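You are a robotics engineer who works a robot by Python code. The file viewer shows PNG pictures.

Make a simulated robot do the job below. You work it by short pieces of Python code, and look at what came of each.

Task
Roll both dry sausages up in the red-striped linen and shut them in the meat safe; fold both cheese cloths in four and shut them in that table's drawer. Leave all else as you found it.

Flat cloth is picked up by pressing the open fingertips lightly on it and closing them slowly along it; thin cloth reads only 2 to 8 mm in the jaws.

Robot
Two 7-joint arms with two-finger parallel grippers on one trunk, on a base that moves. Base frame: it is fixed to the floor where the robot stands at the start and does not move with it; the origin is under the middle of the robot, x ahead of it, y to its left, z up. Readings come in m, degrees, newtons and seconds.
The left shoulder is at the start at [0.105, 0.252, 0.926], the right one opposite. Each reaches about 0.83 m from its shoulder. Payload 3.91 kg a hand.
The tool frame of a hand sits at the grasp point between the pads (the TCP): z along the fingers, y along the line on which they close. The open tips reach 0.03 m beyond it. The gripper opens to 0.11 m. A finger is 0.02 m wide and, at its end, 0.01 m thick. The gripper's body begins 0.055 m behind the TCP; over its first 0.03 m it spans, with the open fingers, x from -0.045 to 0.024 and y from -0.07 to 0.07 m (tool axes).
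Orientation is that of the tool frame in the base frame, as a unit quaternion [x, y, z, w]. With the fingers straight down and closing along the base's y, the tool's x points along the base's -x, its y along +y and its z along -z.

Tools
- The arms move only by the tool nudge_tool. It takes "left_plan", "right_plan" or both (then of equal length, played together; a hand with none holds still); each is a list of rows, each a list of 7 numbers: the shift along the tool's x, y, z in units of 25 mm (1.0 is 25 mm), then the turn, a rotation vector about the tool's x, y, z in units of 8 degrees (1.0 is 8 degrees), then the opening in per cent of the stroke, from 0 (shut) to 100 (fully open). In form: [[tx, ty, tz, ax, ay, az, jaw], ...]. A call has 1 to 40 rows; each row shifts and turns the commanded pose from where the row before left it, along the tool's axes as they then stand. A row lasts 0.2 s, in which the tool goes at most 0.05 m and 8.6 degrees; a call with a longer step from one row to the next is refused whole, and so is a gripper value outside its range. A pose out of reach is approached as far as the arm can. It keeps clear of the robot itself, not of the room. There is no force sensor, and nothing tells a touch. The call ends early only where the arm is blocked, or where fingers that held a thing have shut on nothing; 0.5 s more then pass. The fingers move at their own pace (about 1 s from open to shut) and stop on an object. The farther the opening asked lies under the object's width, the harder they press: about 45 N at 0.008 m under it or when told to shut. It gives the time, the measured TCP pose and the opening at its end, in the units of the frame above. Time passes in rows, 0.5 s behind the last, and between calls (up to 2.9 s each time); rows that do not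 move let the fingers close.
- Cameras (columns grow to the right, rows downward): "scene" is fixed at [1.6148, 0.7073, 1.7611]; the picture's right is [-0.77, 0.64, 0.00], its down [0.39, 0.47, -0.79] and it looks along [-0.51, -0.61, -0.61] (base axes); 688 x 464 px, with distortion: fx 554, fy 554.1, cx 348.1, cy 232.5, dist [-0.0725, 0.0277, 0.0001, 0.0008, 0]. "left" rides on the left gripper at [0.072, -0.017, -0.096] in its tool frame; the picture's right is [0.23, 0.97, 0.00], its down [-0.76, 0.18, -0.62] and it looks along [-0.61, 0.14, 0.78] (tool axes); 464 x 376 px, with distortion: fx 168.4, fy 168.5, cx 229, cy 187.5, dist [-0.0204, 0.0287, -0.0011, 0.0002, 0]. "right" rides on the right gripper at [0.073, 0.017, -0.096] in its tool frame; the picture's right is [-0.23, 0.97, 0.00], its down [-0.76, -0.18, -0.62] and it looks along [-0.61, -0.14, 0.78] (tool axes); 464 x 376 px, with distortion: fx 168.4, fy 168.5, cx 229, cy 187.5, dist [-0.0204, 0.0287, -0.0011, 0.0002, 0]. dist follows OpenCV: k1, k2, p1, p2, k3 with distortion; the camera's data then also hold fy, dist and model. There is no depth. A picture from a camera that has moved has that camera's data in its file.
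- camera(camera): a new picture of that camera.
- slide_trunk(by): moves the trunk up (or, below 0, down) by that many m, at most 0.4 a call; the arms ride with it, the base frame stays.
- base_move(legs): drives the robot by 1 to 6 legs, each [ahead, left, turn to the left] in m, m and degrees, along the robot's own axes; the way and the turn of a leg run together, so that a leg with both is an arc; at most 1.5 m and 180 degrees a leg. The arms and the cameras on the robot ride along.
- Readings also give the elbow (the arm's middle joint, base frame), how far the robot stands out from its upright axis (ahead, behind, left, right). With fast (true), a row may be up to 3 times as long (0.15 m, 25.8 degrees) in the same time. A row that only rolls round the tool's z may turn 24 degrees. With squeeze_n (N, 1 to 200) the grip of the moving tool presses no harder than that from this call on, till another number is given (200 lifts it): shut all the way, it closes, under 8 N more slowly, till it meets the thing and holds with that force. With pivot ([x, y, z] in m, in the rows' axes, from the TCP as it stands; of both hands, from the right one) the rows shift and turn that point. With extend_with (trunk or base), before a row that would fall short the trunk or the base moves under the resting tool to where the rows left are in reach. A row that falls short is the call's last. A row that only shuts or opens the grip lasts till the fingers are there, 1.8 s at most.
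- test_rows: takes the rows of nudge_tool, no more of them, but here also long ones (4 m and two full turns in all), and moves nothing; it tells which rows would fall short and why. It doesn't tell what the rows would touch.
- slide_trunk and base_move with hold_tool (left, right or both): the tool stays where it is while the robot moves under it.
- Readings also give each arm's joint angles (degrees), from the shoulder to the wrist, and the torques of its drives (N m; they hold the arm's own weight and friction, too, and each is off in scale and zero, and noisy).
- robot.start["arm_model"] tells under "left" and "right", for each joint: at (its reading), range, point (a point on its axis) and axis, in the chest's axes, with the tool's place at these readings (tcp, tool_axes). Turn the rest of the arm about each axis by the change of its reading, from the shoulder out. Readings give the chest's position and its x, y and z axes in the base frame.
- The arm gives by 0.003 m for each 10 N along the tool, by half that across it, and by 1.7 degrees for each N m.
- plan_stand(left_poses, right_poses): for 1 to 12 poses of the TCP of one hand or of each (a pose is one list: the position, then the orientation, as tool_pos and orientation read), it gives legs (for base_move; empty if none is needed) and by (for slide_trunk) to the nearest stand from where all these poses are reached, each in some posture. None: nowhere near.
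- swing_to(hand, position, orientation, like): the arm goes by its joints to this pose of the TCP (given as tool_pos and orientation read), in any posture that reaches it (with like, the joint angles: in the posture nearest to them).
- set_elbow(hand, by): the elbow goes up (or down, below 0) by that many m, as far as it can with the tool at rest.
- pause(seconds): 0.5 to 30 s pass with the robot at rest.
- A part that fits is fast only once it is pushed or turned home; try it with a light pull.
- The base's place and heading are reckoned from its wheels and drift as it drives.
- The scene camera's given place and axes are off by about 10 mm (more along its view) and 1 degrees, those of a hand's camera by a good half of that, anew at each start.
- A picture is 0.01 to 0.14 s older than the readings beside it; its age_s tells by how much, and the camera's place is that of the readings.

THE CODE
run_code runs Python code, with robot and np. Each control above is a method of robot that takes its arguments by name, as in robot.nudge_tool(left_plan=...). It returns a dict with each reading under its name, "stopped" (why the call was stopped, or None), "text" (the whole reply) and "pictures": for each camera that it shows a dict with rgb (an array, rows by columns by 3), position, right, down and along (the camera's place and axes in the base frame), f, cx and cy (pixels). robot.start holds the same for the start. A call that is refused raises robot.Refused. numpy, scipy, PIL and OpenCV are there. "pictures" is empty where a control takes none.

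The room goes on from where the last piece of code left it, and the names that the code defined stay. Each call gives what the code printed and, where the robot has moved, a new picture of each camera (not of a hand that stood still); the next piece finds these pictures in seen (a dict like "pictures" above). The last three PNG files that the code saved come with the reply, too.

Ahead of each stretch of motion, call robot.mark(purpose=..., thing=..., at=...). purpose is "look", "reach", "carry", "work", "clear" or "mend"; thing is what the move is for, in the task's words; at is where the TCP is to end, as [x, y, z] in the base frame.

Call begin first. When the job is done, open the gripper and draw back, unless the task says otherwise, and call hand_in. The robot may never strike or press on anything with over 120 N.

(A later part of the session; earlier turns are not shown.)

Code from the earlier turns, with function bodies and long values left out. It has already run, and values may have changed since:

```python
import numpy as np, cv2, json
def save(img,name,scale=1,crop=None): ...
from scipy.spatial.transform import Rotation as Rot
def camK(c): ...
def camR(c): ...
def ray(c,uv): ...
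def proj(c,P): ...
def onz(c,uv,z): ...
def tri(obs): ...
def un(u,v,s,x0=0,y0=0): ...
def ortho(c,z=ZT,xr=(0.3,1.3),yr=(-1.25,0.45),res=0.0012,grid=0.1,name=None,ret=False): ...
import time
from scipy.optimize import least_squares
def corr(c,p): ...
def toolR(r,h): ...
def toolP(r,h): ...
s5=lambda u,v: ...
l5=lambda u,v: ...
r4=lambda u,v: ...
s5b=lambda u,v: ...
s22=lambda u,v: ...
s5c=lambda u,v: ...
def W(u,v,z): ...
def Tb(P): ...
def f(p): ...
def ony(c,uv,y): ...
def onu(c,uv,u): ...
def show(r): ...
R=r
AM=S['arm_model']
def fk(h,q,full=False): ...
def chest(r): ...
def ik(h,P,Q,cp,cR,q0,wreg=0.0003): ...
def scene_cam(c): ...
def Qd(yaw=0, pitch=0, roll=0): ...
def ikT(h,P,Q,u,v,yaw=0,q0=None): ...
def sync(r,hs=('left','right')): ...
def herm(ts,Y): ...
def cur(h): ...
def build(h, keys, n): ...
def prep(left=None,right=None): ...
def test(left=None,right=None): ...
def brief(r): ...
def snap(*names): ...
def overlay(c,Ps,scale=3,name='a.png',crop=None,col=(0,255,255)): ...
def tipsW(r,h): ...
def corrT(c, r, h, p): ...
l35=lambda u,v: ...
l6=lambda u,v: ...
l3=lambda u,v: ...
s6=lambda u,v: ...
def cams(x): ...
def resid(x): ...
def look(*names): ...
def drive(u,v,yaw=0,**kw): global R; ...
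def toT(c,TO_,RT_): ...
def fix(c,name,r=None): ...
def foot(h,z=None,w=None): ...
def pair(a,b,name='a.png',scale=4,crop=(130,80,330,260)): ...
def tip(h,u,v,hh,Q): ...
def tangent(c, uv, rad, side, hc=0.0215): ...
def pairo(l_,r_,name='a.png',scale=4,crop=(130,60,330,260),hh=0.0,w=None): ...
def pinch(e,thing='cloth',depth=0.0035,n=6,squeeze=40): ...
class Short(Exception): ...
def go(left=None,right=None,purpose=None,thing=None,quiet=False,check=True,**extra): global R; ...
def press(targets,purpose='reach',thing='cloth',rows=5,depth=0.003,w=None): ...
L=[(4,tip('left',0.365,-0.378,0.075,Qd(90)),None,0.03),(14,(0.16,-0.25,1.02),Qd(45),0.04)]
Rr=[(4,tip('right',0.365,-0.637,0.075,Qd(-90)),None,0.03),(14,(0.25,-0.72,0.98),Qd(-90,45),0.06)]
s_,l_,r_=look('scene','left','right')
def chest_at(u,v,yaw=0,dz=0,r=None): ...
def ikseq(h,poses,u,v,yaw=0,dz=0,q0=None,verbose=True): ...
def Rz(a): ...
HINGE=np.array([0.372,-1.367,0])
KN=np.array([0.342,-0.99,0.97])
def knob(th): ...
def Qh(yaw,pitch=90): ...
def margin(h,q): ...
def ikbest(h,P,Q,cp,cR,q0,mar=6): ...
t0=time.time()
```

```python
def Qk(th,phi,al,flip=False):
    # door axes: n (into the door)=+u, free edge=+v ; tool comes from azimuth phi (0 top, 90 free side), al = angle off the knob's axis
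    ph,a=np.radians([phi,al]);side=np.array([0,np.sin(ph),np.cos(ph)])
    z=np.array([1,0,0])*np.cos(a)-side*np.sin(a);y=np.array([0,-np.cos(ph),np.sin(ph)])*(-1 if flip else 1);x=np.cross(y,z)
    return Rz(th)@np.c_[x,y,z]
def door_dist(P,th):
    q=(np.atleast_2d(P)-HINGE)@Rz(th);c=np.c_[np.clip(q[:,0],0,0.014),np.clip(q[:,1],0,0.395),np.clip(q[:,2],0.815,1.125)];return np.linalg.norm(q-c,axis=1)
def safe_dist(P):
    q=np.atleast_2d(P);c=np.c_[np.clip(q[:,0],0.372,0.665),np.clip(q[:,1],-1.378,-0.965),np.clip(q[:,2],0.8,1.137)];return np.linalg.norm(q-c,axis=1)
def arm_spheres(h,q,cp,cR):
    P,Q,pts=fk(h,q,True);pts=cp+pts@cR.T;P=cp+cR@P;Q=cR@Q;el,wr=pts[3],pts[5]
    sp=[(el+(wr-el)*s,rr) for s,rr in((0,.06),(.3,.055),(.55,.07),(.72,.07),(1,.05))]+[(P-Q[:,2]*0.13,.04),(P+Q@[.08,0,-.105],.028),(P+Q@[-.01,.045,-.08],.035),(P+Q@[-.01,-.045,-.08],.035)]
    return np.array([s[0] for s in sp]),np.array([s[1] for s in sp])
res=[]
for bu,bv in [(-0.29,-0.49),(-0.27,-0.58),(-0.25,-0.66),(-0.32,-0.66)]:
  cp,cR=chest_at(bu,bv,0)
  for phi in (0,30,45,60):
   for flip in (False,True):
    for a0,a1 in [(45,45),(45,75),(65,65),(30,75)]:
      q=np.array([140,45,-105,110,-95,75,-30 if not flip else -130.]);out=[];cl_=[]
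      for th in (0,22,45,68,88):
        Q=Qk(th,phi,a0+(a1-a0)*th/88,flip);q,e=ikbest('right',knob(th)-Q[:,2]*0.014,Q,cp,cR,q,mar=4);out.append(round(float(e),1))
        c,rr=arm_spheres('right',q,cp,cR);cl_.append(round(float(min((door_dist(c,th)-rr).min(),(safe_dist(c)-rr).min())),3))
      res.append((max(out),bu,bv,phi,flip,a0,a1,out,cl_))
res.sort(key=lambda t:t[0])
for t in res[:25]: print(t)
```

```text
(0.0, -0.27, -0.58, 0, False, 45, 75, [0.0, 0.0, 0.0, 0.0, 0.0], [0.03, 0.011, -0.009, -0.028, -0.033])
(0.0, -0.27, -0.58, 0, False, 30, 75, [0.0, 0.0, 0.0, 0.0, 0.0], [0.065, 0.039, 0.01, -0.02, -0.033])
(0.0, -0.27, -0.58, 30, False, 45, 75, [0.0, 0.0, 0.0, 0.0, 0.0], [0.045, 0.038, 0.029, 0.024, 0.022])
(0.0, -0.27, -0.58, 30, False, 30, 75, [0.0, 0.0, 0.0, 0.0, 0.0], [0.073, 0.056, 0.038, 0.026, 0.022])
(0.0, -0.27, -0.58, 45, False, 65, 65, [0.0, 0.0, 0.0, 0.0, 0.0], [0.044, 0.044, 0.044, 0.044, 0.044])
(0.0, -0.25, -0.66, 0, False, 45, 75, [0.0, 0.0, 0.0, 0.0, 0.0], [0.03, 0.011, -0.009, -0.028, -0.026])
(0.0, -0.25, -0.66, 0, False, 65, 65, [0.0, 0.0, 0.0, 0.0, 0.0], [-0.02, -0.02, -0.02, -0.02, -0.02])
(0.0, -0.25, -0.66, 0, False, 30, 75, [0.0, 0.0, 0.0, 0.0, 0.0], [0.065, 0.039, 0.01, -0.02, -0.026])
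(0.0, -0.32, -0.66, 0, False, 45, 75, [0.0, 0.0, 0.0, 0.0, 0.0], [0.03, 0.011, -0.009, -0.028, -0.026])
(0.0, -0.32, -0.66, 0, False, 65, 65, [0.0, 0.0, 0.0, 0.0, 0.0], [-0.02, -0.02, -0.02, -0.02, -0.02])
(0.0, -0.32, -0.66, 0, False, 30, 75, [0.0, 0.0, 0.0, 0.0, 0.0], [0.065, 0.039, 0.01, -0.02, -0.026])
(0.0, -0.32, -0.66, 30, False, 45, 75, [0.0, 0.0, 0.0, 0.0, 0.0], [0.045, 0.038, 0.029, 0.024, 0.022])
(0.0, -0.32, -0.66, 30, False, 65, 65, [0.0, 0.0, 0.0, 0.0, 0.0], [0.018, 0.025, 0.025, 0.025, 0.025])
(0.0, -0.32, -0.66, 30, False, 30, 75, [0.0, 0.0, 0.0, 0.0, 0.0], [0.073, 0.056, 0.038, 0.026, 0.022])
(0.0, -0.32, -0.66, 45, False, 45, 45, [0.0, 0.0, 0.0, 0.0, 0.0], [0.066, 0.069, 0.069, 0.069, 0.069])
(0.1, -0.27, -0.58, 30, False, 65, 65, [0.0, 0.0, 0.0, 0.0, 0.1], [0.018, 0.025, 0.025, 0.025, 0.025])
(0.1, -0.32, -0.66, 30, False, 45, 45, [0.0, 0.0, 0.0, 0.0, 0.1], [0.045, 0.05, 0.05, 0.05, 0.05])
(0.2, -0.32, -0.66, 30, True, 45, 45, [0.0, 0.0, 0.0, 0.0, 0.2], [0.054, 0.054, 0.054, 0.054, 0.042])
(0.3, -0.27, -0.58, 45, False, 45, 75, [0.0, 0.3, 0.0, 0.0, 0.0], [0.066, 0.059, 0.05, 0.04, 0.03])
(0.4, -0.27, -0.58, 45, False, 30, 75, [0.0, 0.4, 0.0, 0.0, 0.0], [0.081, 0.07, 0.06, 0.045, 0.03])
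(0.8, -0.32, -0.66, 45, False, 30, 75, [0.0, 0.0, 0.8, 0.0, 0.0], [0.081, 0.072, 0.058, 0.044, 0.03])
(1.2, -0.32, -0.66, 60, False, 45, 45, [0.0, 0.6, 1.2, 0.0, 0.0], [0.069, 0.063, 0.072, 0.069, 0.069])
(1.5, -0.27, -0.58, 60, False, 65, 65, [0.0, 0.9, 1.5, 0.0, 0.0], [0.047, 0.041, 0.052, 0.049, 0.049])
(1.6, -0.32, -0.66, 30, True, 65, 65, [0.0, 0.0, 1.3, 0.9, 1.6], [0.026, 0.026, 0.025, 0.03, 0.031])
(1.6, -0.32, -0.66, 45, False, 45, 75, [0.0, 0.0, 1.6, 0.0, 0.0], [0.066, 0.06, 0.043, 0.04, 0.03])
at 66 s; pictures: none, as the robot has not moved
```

```python
ROLL0=(s_,l_,r_)
robot.mark(purpose='reach',thing='meat safe door knob',at=[float(a) for a in W(*KN)])
r=drive(-0.28,-0.605,0)
K1=look('right');
Q=Qk(0,45,58)
r=go(right=[(8,KN-Q[:,2]*0.085,Q,0.06)],purpose='reach',thing='meat safe door knob')
s_,K2=look('scene','right');overlay(K2,[KN],3,'a.png');overlay(K1,[KN],3,'b.png');overlay(s_,list(foot('right'))+[KN],6,'c.png',(190,60,400,260))
```

```text
stopped: None t 68.2
left [ 0.1661 -0.3619  1.0201] err [0. 0. 0.] 0.0 jaw 0.0406 q [149.9, 53.2, -97.4, 115.2, -68.7, 96.4, -72.4] tq [17.12, -1.7, 9.24, -2.23, -0.1, -0.01, -0.11] elbow [-0.   -0.11  1.17]
right [ 0.2592 -0.8312  0.9806] err [0. 0. 0.] 0.0 jaw 0.0596 q [148.0, 54.2, -109.4, 128.9, -121.9, 71.0, -8.3] tq [17.52, -2.37, 11.23, -2.6, -0.91, -0.12, 0.0] elbow [-0.   -1.11  1.15]
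base [-0.2778 -0.6063] 0.1 trunk [-0.327, 0.187]
!! step right 0.02 11.9
Traceback (most recent call last):
  File "code40", line 7, in <module>
    r=go(right=[(8,KN-Q[:,2]*0.085,Q,0.06)],purpose='reach',thing='meat safe door knob')
  File "code32", line 12, in go
    r=robot.nudge_tool(**kw,**extra);R=r
Refused: row 3 steps farther than a row can; nothing moved
at 68 s; pictures: scene, right, left
```

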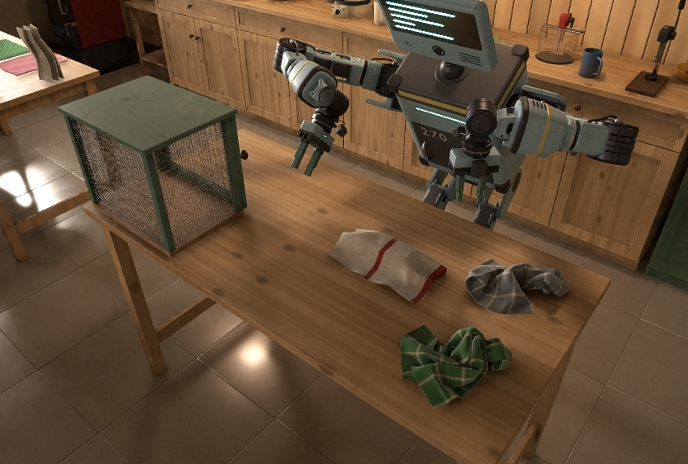

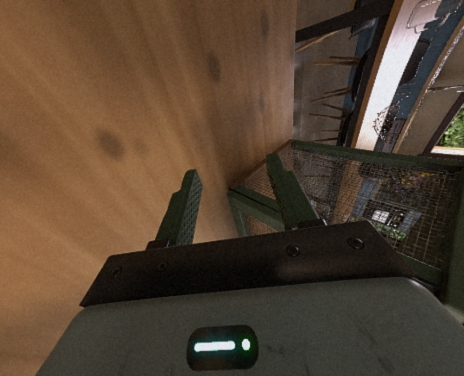

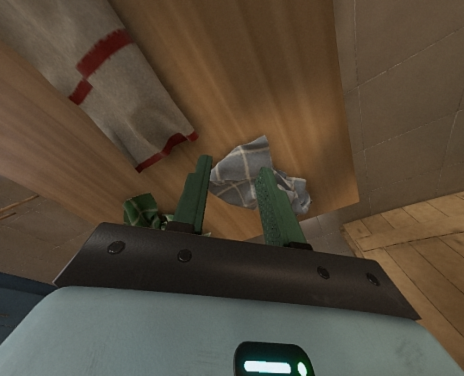

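```python
def prep(left=None,right=None):
    f=1.0
    while True:
        sc=lambda K:[(max(i+1,int(round(k[0]*f))),)+tuple(k[1:]) for i,k in enumerate(K)] if K else None
        l,r_=sc(left),sc(right);n=max(k[-1][0] for k in (l,r_) if k);kw={};ps={};ok=True
        for h,k in (('left',l),('right',r_)):
            if k:
                rows,poses=build(h,k,n);kw[h+'_plan']=rows;ps[h]=poses;a=np.array(rows)
                if np.linalg.norm(a[:,:3],axis=1).max()*.025>0.049 or np.linalg.norm(a[:,3:6],axis=1).max()*8>8.5: ok=False
        if ok: 
            if f>1: print('rows stretched to',n)
            return kw,ps
        f*=1.06
r=go(right=[(10,KN-Q[:,2]*0.085,Q,0.06)],purpose='reach',thing='meat safe door knob')
s_,K2=look('scene','right');overlay(K2,[KN],3,'a.png');overlay(s_,list(foot('right'))+[KN],6,'c.png',(190,60,400,260))
```

```text
rows stretched to 12
stopped: None t 70.8
left [ 0.166  -0.362   1.0202] err [-0.     -0.0002  0.0001] 0.1 jaw 0.0406 q [150.0, 53.2, -97.4, 115.2, -68.7, 96.5, -72.4] tq [17.26, -2.32, 9.33, -2.28, -0.08, 0.01, -0.09] elbow [-0.   -0.11  1.17]
right [ 0.2969 -0.9389  1.0213] err [-0.0001  0.0001  0.0003] 0.2 jaw 0.0596 q [145.4, 47.3, -106.2, 112.8, -125.3, 103.6, 44.9] tq [19.57, -2.01, 11.84, -2.81, -1.01, 0.39, 0.02] elbow [ 0.03 -1.08  1.15]
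base [-0.2778 -0.6066] 0.1 trunk [-0.327, 0.187]
at 71 s; pictures: scene, right, a.png, c.png
```

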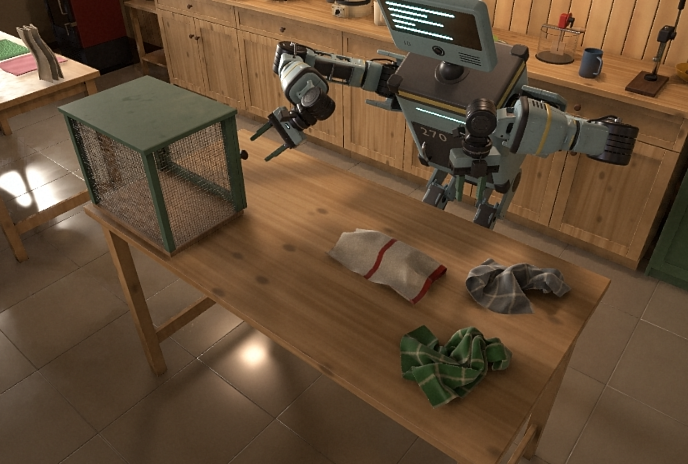

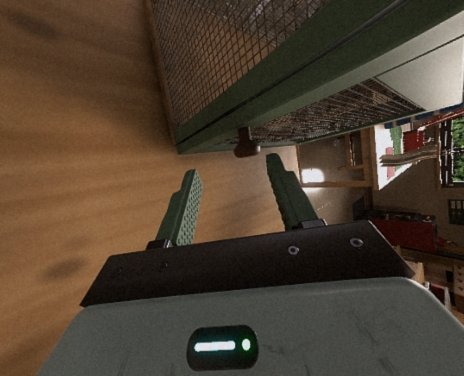

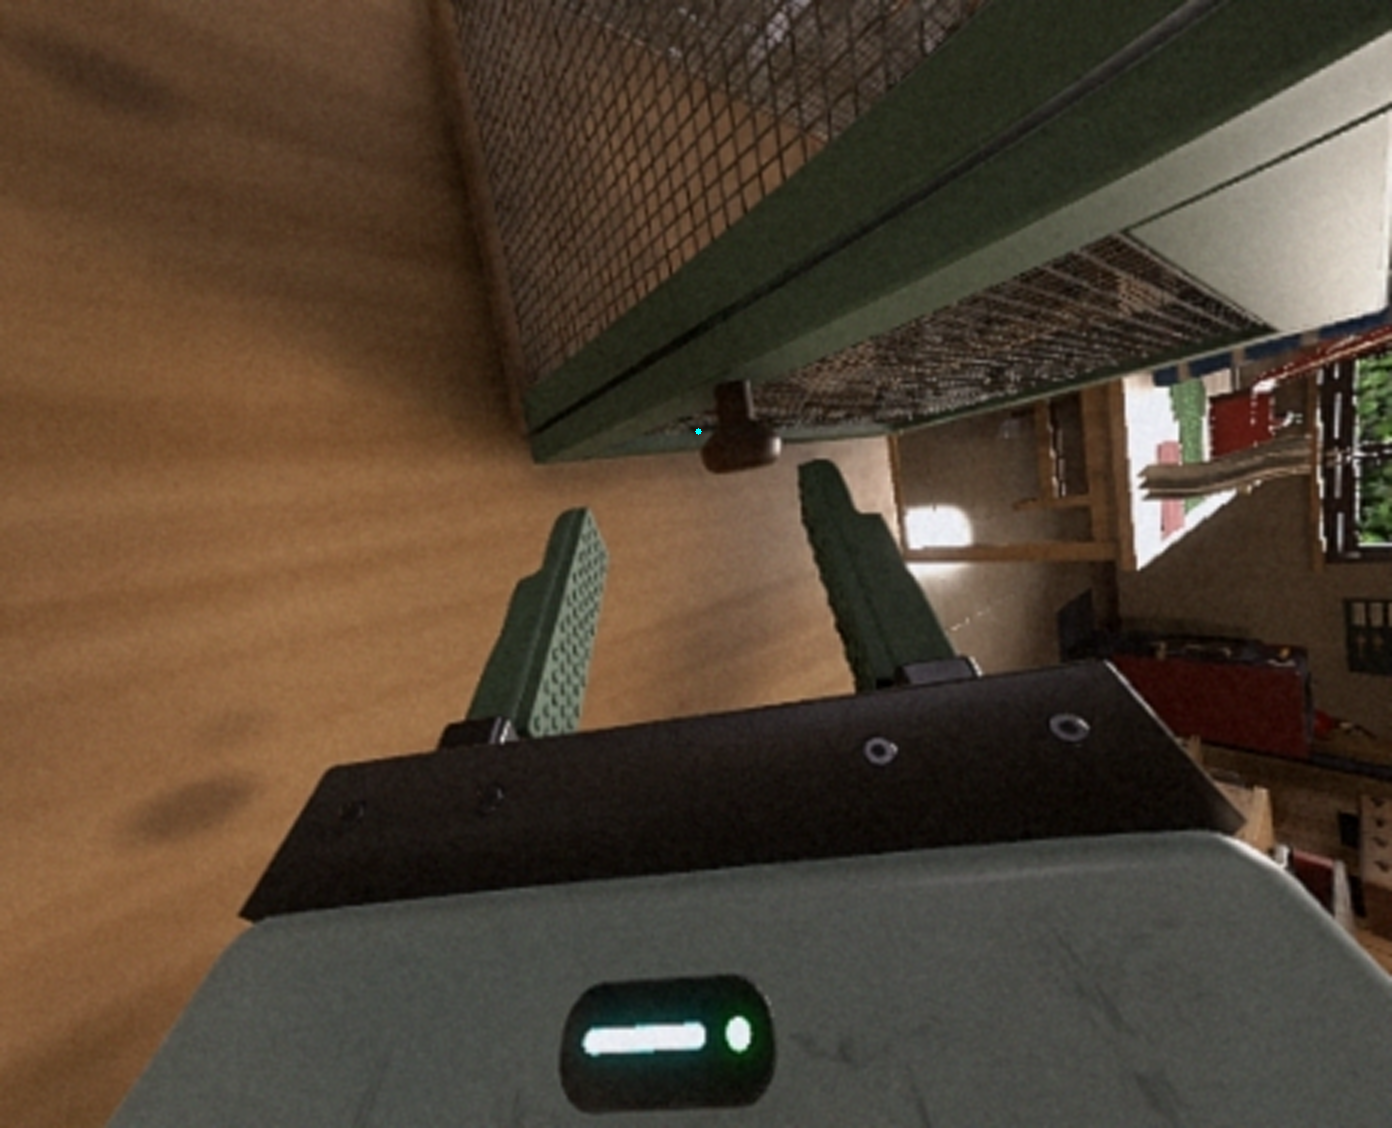

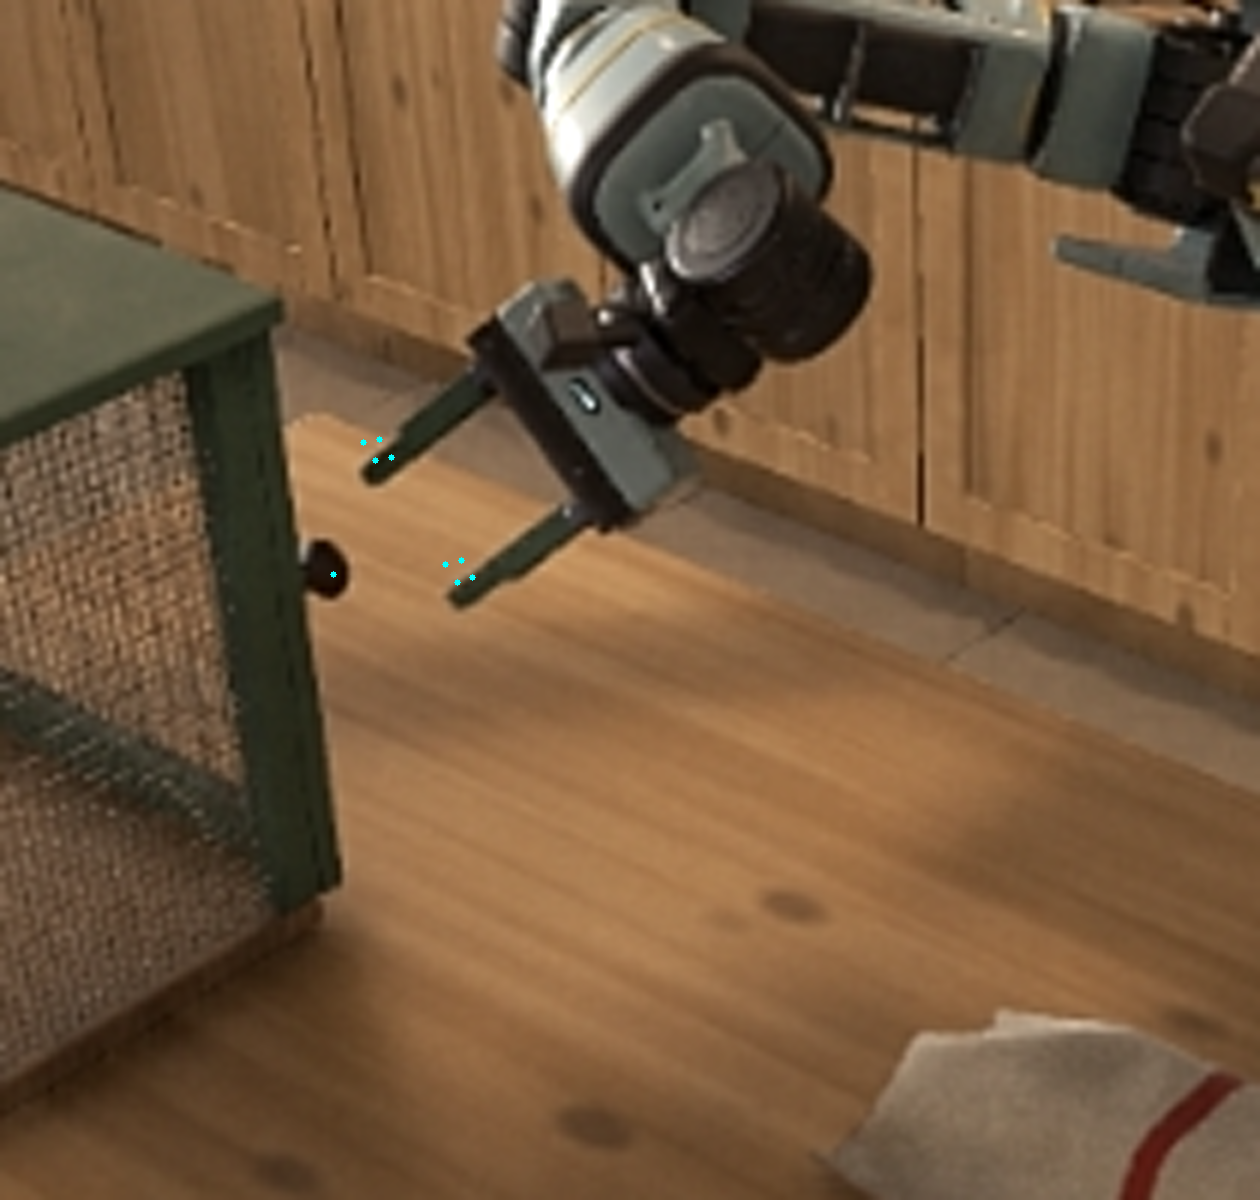

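```python
s6b=lambda u,v:np.array(un(u,v,6,190,60))
ft=foot('right');off=(s6b(457,601)+s6b(372,478))/2-proj(s_,ft).mean(0);print(off)
print('knob',tri([(s_,s6b(327,569)-off),(K2,l3(741,446))]))
print('door corner',tri([(K1,(229.3,189.5)),(K2,l3(535,461))]),tri([(s_,s6b(342,884)-off),(K2,l3(535,461))]))
for z in (0.815,0.82,0.825): print(onz(K2,l3(535,461),z),onz(K2,l3(531,433),z),onz(K2,l3(890,433),z))
def onplane(c,uv,ax,val): o,d=ray(c,uv);return o+d*(val-o[ax])/d[ax]
print(K2['position'])
for v in (-0.975,-0.985,-0.995): print(v,onplane(K2,l3(733,384),1,v),onplane(K2,l3(741,446),1,v))
save(K2['rgb'],'a.png',7,(160,90,340,200));save(K1['rgb'],'b.png',5,(200,110,464,300))
```

```text
[-0.5608  4.893 ]
knob (array([ 0.3331, -0.9993,  0.982 ]), [0.0, 0.0])
door corner (array([ 0.3647, -0.9817,  0.8223]), [0.0065, 0.0065]) (array([ 0.3604, -0.9873,  0.818 ]), [0.0015, 0.0015])
[ 0.3617 -0.99    0.815 ] [ 0.379  -0.9914  0.815 ] [ 0.3551 -1.4064  0.815 ]
[ 0.3609 -0.9878  0.82  ] [ 0.3779 -0.9892  0.82  ] [ 0.3544 -1.3974  0.82  ]
[ 0.3601 -0.9857  0.825 ] [ 0.3768 -0.9871  0.825 ] [ 0.3537 -1.3884  0.825 ]
[ 0.313  -0.8606  1.1175]
-0.975 [ 0.3481 -0.975   1.007 ] [ 0.3296 -0.975   1.0057]
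-0.985 [ 0.3511 -0.985   0.9974] [ 0.331  -0.985   0.9959]
-0.995 [ 0.3542 -0.995   0.9877] [ 0.3324 -0.995   0.9861]
at 71 s; pictures: a.png, b.png
```

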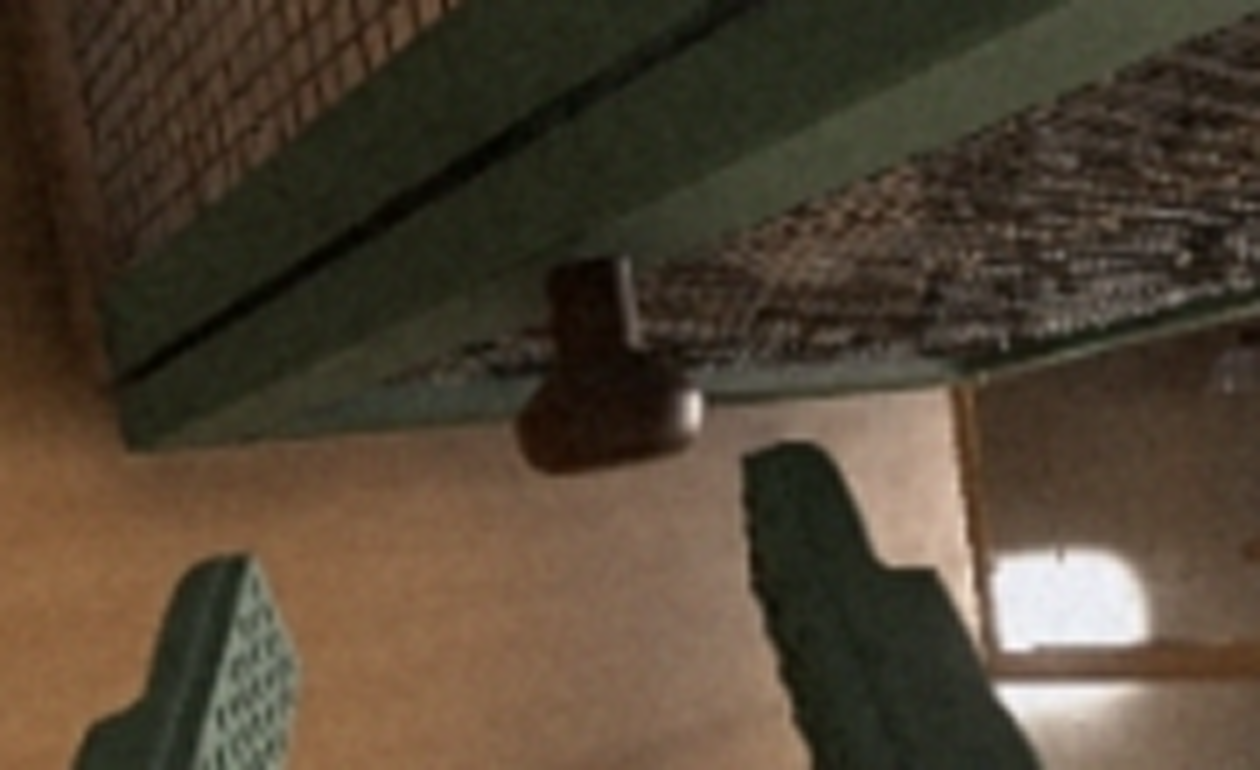

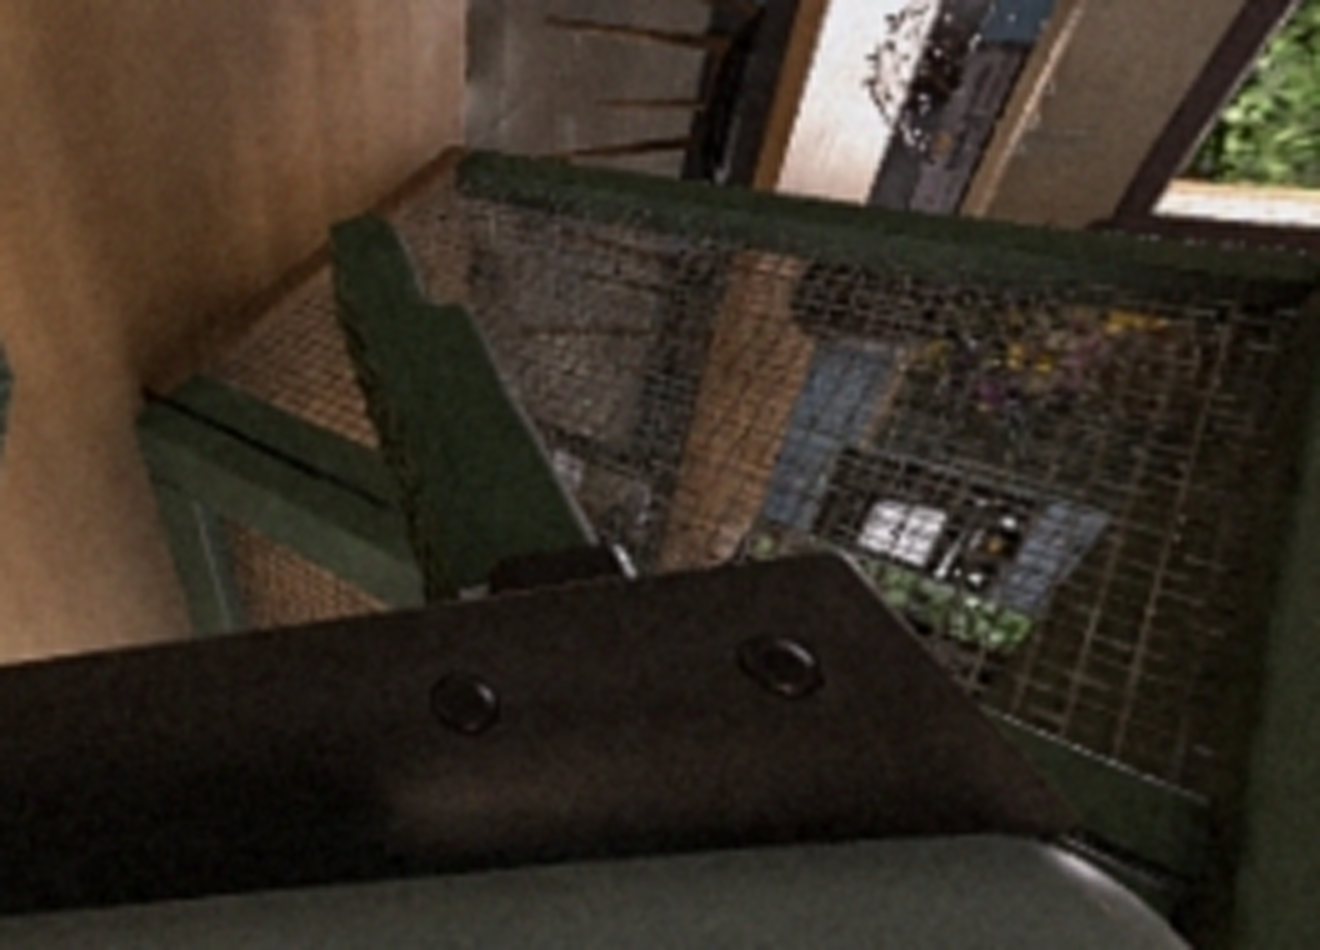

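```python
KN=np.array([0.333,-0.999,0.982]);HINGE=np.array([0.364,-1.378,0])
r=go(right=[(3,KN-Q[:,2]*0.055,Q,0.052),(7,KN-Q[:,2]*0.017,Q,0.052)],purpose='reach',thing='meat safe door knob')
s_,K3=look('scene','right');overlay(K3,[KN],6,'a.png',(140,90,340,250));save(s_['rgb'],'b.png',6,(190,80,340,230))
```

```text
stopped: None t 72.5
left [ 0.1661 -0.362   1.0201] err [-0.     -0.0001  0.    ] 0.3 jaw 0.0406 q [150.0, 53.2, -97.4, 115.2, -68.7, 96.5, -72.4] tq [17.25, -2.1, 9.38, -2.11, -0.07, -0.01, -0.08] elbow [-0.   -0.11  1.16]
right [ 0.3245 -0.9887  0.9916] err [ 0.0005  0.0001 -0.0006] 0.3 jaw 0.0516 q [142.0, 51.6, -108.3, 107.5, -130.9, 95.9, 39.9] tq [20.78, -1.55, 11.91, -1.93, -1.23, 0.2, -0.01] elbow [ 0.02 -1.1   1.13]
base [-0.2778 -0.6066] 0.1 trunk [-0.327, 0.187]
at 73 s; pictures: scene, right, a.png, b.png
```

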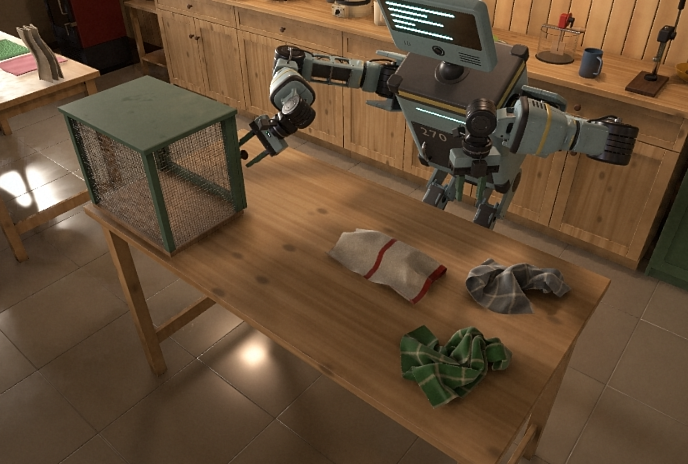

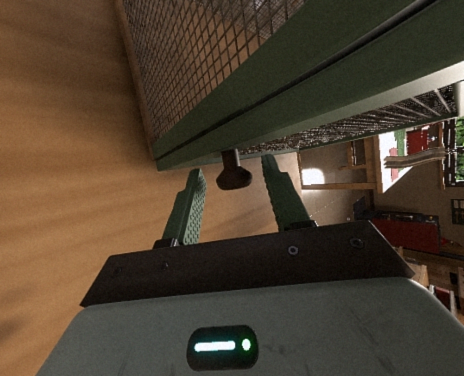

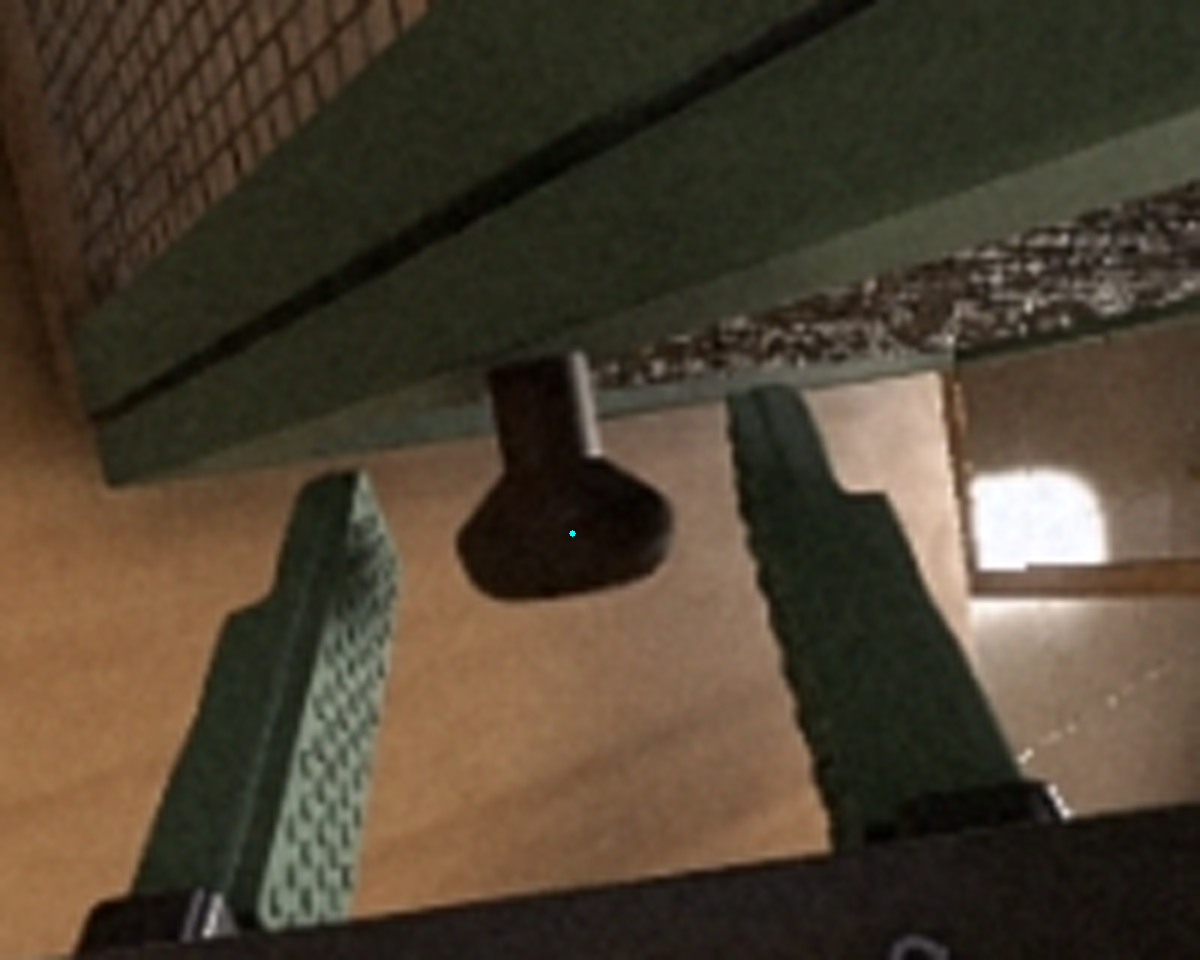

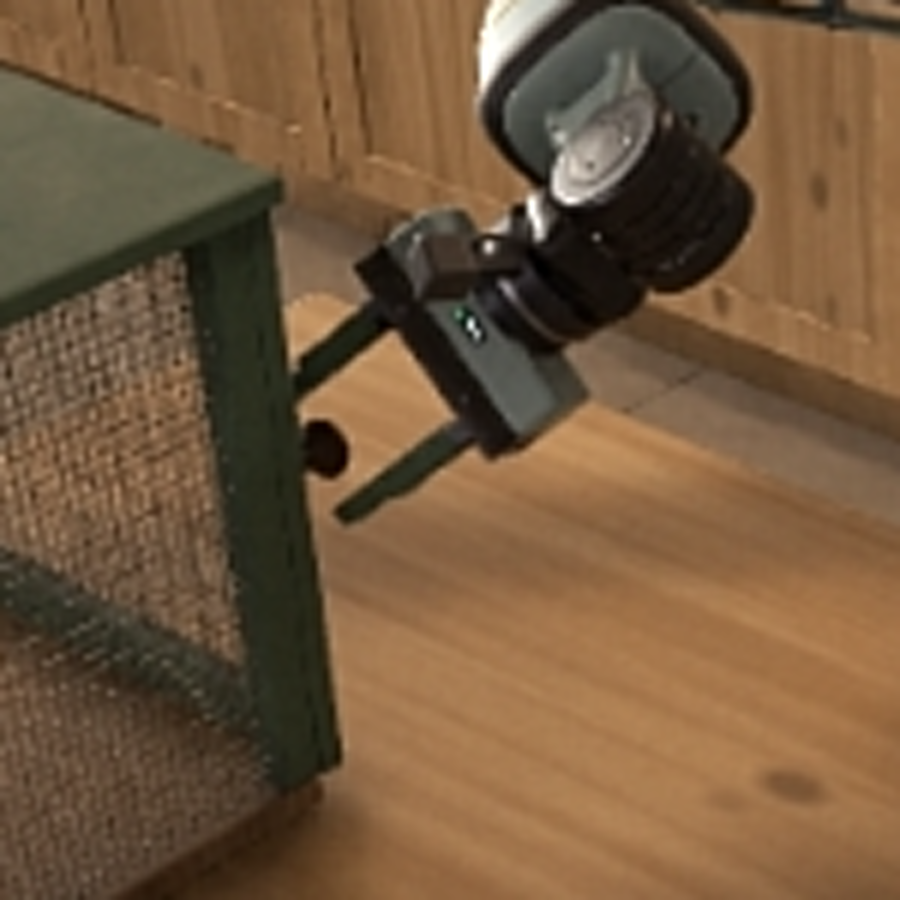

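```python
r=go(right=[(1,None,None,0.0)],squeeze_n=20,purpose='work',thing='meat safe door')
Pk0,Qk0=cur('right')
def doorpose(th): return HINGE+Rz(th)@(Pk0-HINGE),Rz(th)@Qk0
def doorkeys(a,b,n):
    ks=[]
    for i in range(1,n+1):
        s=i/n;s=0.35*s+0.65*(3*s*s-2*s**3);ks.append((i,*doorpose(a+(b-a)*s),None))
    return ks
t=test(right=doorkeys(0,92,30))
r=go(right=doorkeys(0,30,11),purpose='work',thing='meat safe door')
K4=look('right');pair(K3,K4)
```

```text
stopped: None t 74.1
left [ 0.166  -0.3619  1.0201] err [-0.0001 -0.0001  0.    ] 0.3 jaw 0.0406 q [150.0, 53.2, -97.4, 115.2, -68.7, 96.5, -72.4] tq [17.12, -1.87, 9.46, -2.17, -0.06, -0.01, -0.1] elbow [-0.   -0.11  1.16]
right [ 0.3241 -0.9891  0.9924] err [ 0.0001 -0.0003  0.0002] 0.3 jaw 0.0308 q [142.0, 51.8, -108.3, 107.5, -130.9, 95.9, 39.8] tq [20.52, -1.86, 11.79, -1.74, -0.94, 0.1, 0.0] elbow [ 0.02 -1.1   1.13]
base [-0.2778 -0.6066] 0.1 trunk [-0.327, 0.187]
right hand would fall short: row 11, 12, 13 (row 11: joint 4 at its end (1 is at the shoulder); short by 0.024 m and 3.0 degrees; no clear posture reaches the last pose from here; it does with the base 0.0 m ahead and -0.1 to the left; it does with the tool turned by [-21.0, -5.0, -21.0] degrees about the base axes; with extend_with the robot looks for a place from which the rows are in reach)
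Traceback (most recent call last):
  File "code44", line 11, in <module>
    r=go(right=doorkeys(0,30,11),purpose='work',thing='meat safe door')
  File "code32", line 9, in go
    if 'every row is in reach' not in t['text']: raise Short(t['text'][:900])
                                                 ^^^^^^^^^^^^^^^^^^^^^^^^^^^^
Short: right hand would fall short: row 10 (row 10: joint 4 at its end (1 is at the shoulder); short by 0.014 m and 2.0 degrees; the last pose is in reach with the trunk moved by -0.05 m; with extend_with the robot looks for a place from which the rows are in reach)
at 74 s; pictures: scene, right
```

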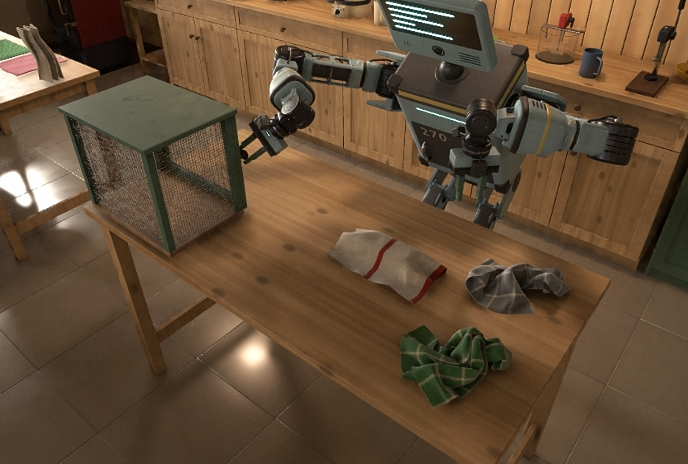

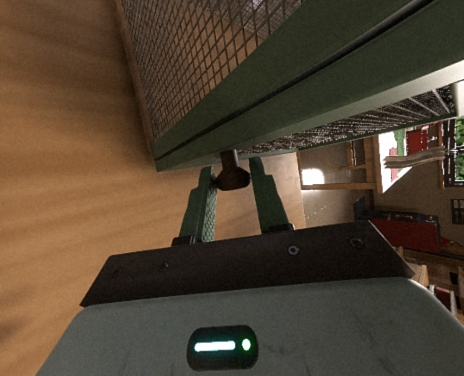

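```python
def doorpose(th,al=58,phi=45):
    Q=Qk(0,phi,al);P=KN-Q[:,2]*0.017;return HINGE+Rz(th)@(P-HINGE),Rz(th)@Q
def doorkeys(a,b,n,fal=lambda t:58,fphi=lambda t:45):
    ks=[]
    for i in range(1,n+1):
        s=i/n;s=0.35*s+0.65*(3*s*s-2*s**3);th=a+(b-a)*s;ks.append((i,*doorpose(th,fal(th),fphi(th)),None))
    return ks
cp,cR=chest_at(-0.2778,-0.6066,0.1);sh=cp+cR@np.array([0.02,-0.252,0])
for al,phi in [(58,45),(72,45),(58,30),(72,30),(45,45)]:
    print(al,phi,[round(float(np.linalg.norm(doorpose(th,al,phi)[0]-doorpose(th,al,phi)[1][:,2]*0.19-sh)),3) for th in range(0,100,10)])
for a1,p1 in [(72,45),(78,45),(70,32),(58,25)]:
    print(a1,p1);t=test(right=doorkeys(0,92,34,lambda t:np.interp(t,[0,25,92],[58,a1,a1]),lambda t:np.interp(t,[0,25,92],[45,p1,p1])))
```

```text
58 45 [0.426, 0.345, 0.28, 0.249, 0.265, 0.319, 0.396, 0.484, 0.574, 0.664]
72 45 [0.473, 0.386, 0.311, 0.259, 0.249, 0.286, 0.354, 0.438, 0.528, 0.619]
58 30 [0.433, 0.362, 0.31, 0.289, 0.305, 0.354, 0.424, 0.503, 0.587, 0.671]
72 30 [0.48, 0.404, 0.341, 0.301, 0.297, 0.329, 0.388, 0.462, 0.543, 0.627]
45 45 [0.39, 0.316, 0.266, 0.256, 0.29, 0.355, 0.436, 0.524, 0.614, 0.702]
72 45
right hand would fall short: row 14, 15, 16 (row 14: joint 4 at its end (1 is at the shoulder); short by 0.025 m and 3.0 degrees; another posture of the arm reaches the last pose; with extend_with the robot looks for a place from which the rows are in reach)
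78 45
right hand would fall short: row 14, 15, 16 (row 14: joint 4 at its end (1 is at the shoulder); short by 0.011 m and 2.0 degrees; another posture of the arm reaches the last pose; with extend_with the robot looks for a place from which the rows are in reach)
70 32
right hand would fall short: row 34 (row 34: joint 6 at its end (1 is at the shoulder); short by 0.005 m and 1.0 degrees; no clear posture reaches the last pose from here; it does with the base -0.071 m ahead and -0.071 to the left; it does with the tool turned by [-9.0, -23.0, -17.0] degrees about the base axes; with extend_with the robot looks for a place from which the rows are in reach)
58 25
right hand would fall short: row 30, 31, 32, 33, 34 (row 30: joint 6 at its end (1 is at the shoulder); short by 0.006 m and 1.0 degrees; no clear posture reaches the last pose from here; it does with the base 0.0 m ahead and -0.1 to the left; with extend_with the robot looks for a place from which the rows are in reach)
at 74 s; pictures: scene
```

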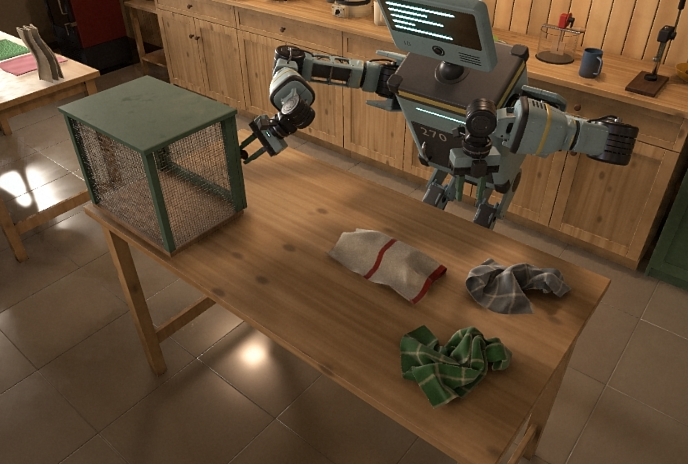

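```python
good=None
for a1,p1 in [(62,38),(66,36),(68,34),(70,32)]:
    fal=lambda t,a1=a1:np.interp(t,[0,25,92],[58,a1,max(a1,66)]);fphi=lambda t,p1=p1:np.interp(t,[0,25,50,92],[45,p1,p1,42])
    print(a1,p1);t=test(right=doorkeys(0,92,34,fal,fphi))
    if 'every row is in reach' in t['text']: good=(a1,p1);break
if good:
    r=go(right=doorkeys(0,30,12,fal,fphi),purpose='work',thing='meat safe door')
    K4=look('right');pair(K3,K4)
```

```text
62 38
right hand would fall short: row 33, 34 (row 33: joint 6 at its end (1 is at the shoulder); short by 0.005 m and 1.0 degrees; no clear posture reaches the last pose from here; it does with the base 0.0 m ahead and -0.1 to the left; it does with the tool turned by [-5.0, -21.0, -21.0] degrees about the base axes; with extend_with the robot looks for a place from which the rows are in reach)
66 36
right hand would fall short: row 33, 34 (row 33: joint 6 at its end (1 is at the shoulder); short by 0.005 m and 1.0 degrees; no clear posture reaches the last pose from here; it does with the base 0.0 m ahead and -0.1 to the left; it does with the tool turned by [-5.0, -21.0, -21.0] degrees about the base axes; with extend_with the robot looks for a place from which the rows are in reach)
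68 34
right hand would fall short: row 34 (row 34: joint 6 at its end (1 is at the shoulder); short by 0.007 m and 1.0 degrees; no clear posture reaches the last pose from here; it does with the base -0.071 m ahead and -0.071 to the left; it does with the tool turned by [-6.0, -22.0, -20.0] degrees about the base axes; with extend_with the robot looks for a place from which the rows are in reach)
70 32
every row is in reach
stopped: None t 76.9
left [ 0.1654 -0.3614  1.0201] err [-0.0006  0.0004  0.    ] 0.2 jaw 0.0406 q [150.0, 53.2, -97.4, 115.2, -68.7, 96.4, -72.4] tq [17.11, -2.31, 9.37, -2.19, -0.12, -0.01, -0.08] elbow [-0.   -0.11  1.16]
right [ 0.1358 -1.0566  0.9928] err [-0.0026  0.0043 -0.0027] 1.2 jaw 0.0308 q [150.2, 95.2, -98.5, 136.9, -110.4, 89.9, 2.8] tq [10.55, -4.82, 15.03, -6.45, -4.61, -0.16, 0.06] elbow [-0.2  -1.19  1.06]
base [-0.2778 -0.6066] 0.1 trunk [-0.327, 0.187]
at 77 s; pictures: scene, right, a.png
```

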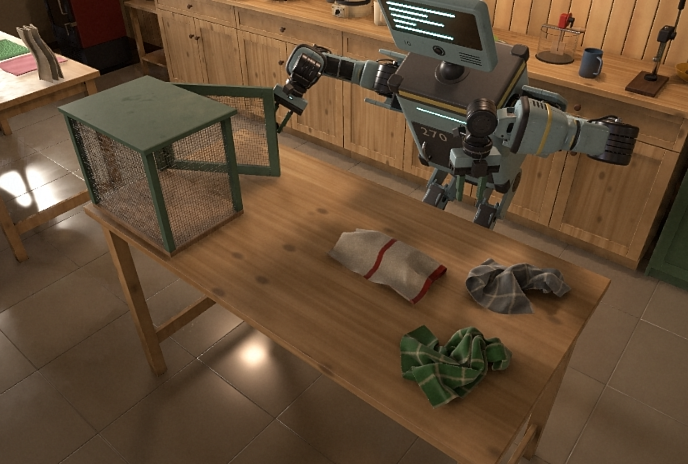

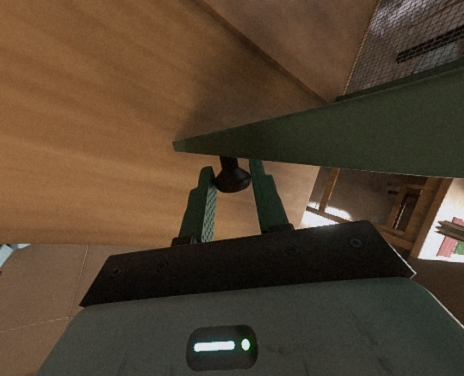

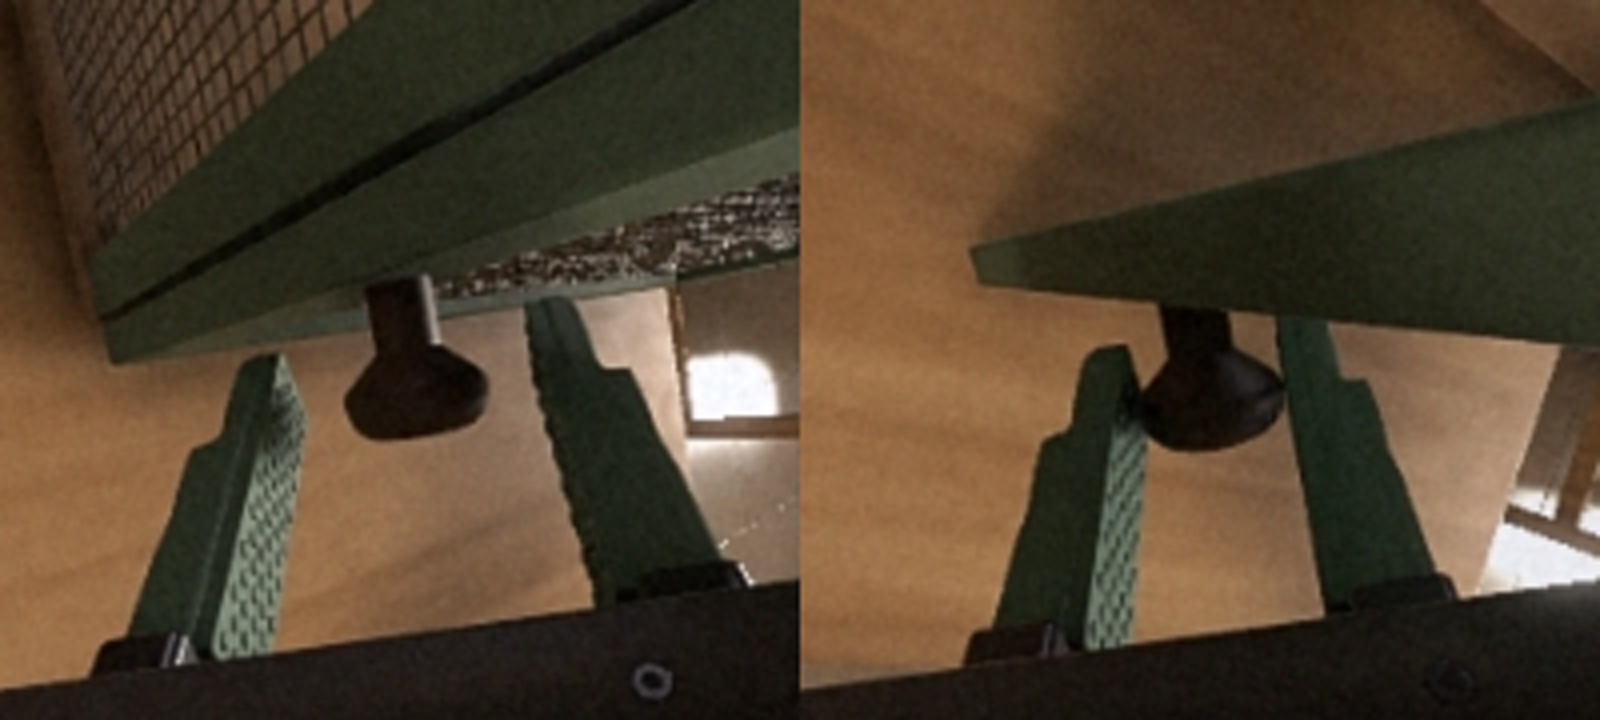

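```python
HINGE=np.array([0.353,-1.378,0]);KN[2]-=0.002
r=go(right=doorkeys(30,62,11,fal,fphi),purpose='work',thing='meat safe door')
K5=look('right');pair(K4,K5)
```

```text
stopped: None t 79.6
left [ 0.1652 -0.362   1.0204] err [-0.0008 -0.0001  0.0003] 0.1 jaw 0.0406 q [150.0, 53.2, -97.4, 115.2, -68.7, 96.4, -72.4] tq [17.28, -2.39, 9.46, -2.08, -0.13, 0.06, -0.11] elbow [-0.   -0.11  1.16]
right [-0.0041 -1.2174  0.9913] err [-0.0023  0.0012 -0.0018] 0.8 jaw 0.0308 q [149.0, 129.4, -84.3, 117.2, -81.6, 84.2, -80.1] tq [-1.21, -7.93, 13.91, -0.63, -0.28, -3.69, -0.04] elbow [-0.37 -1.13  0.98]
base [-0.2778 -0.6066] 0.1 trunk [-0.327, 0.187]
at 80 s; pictures: scene, right, a.png
```

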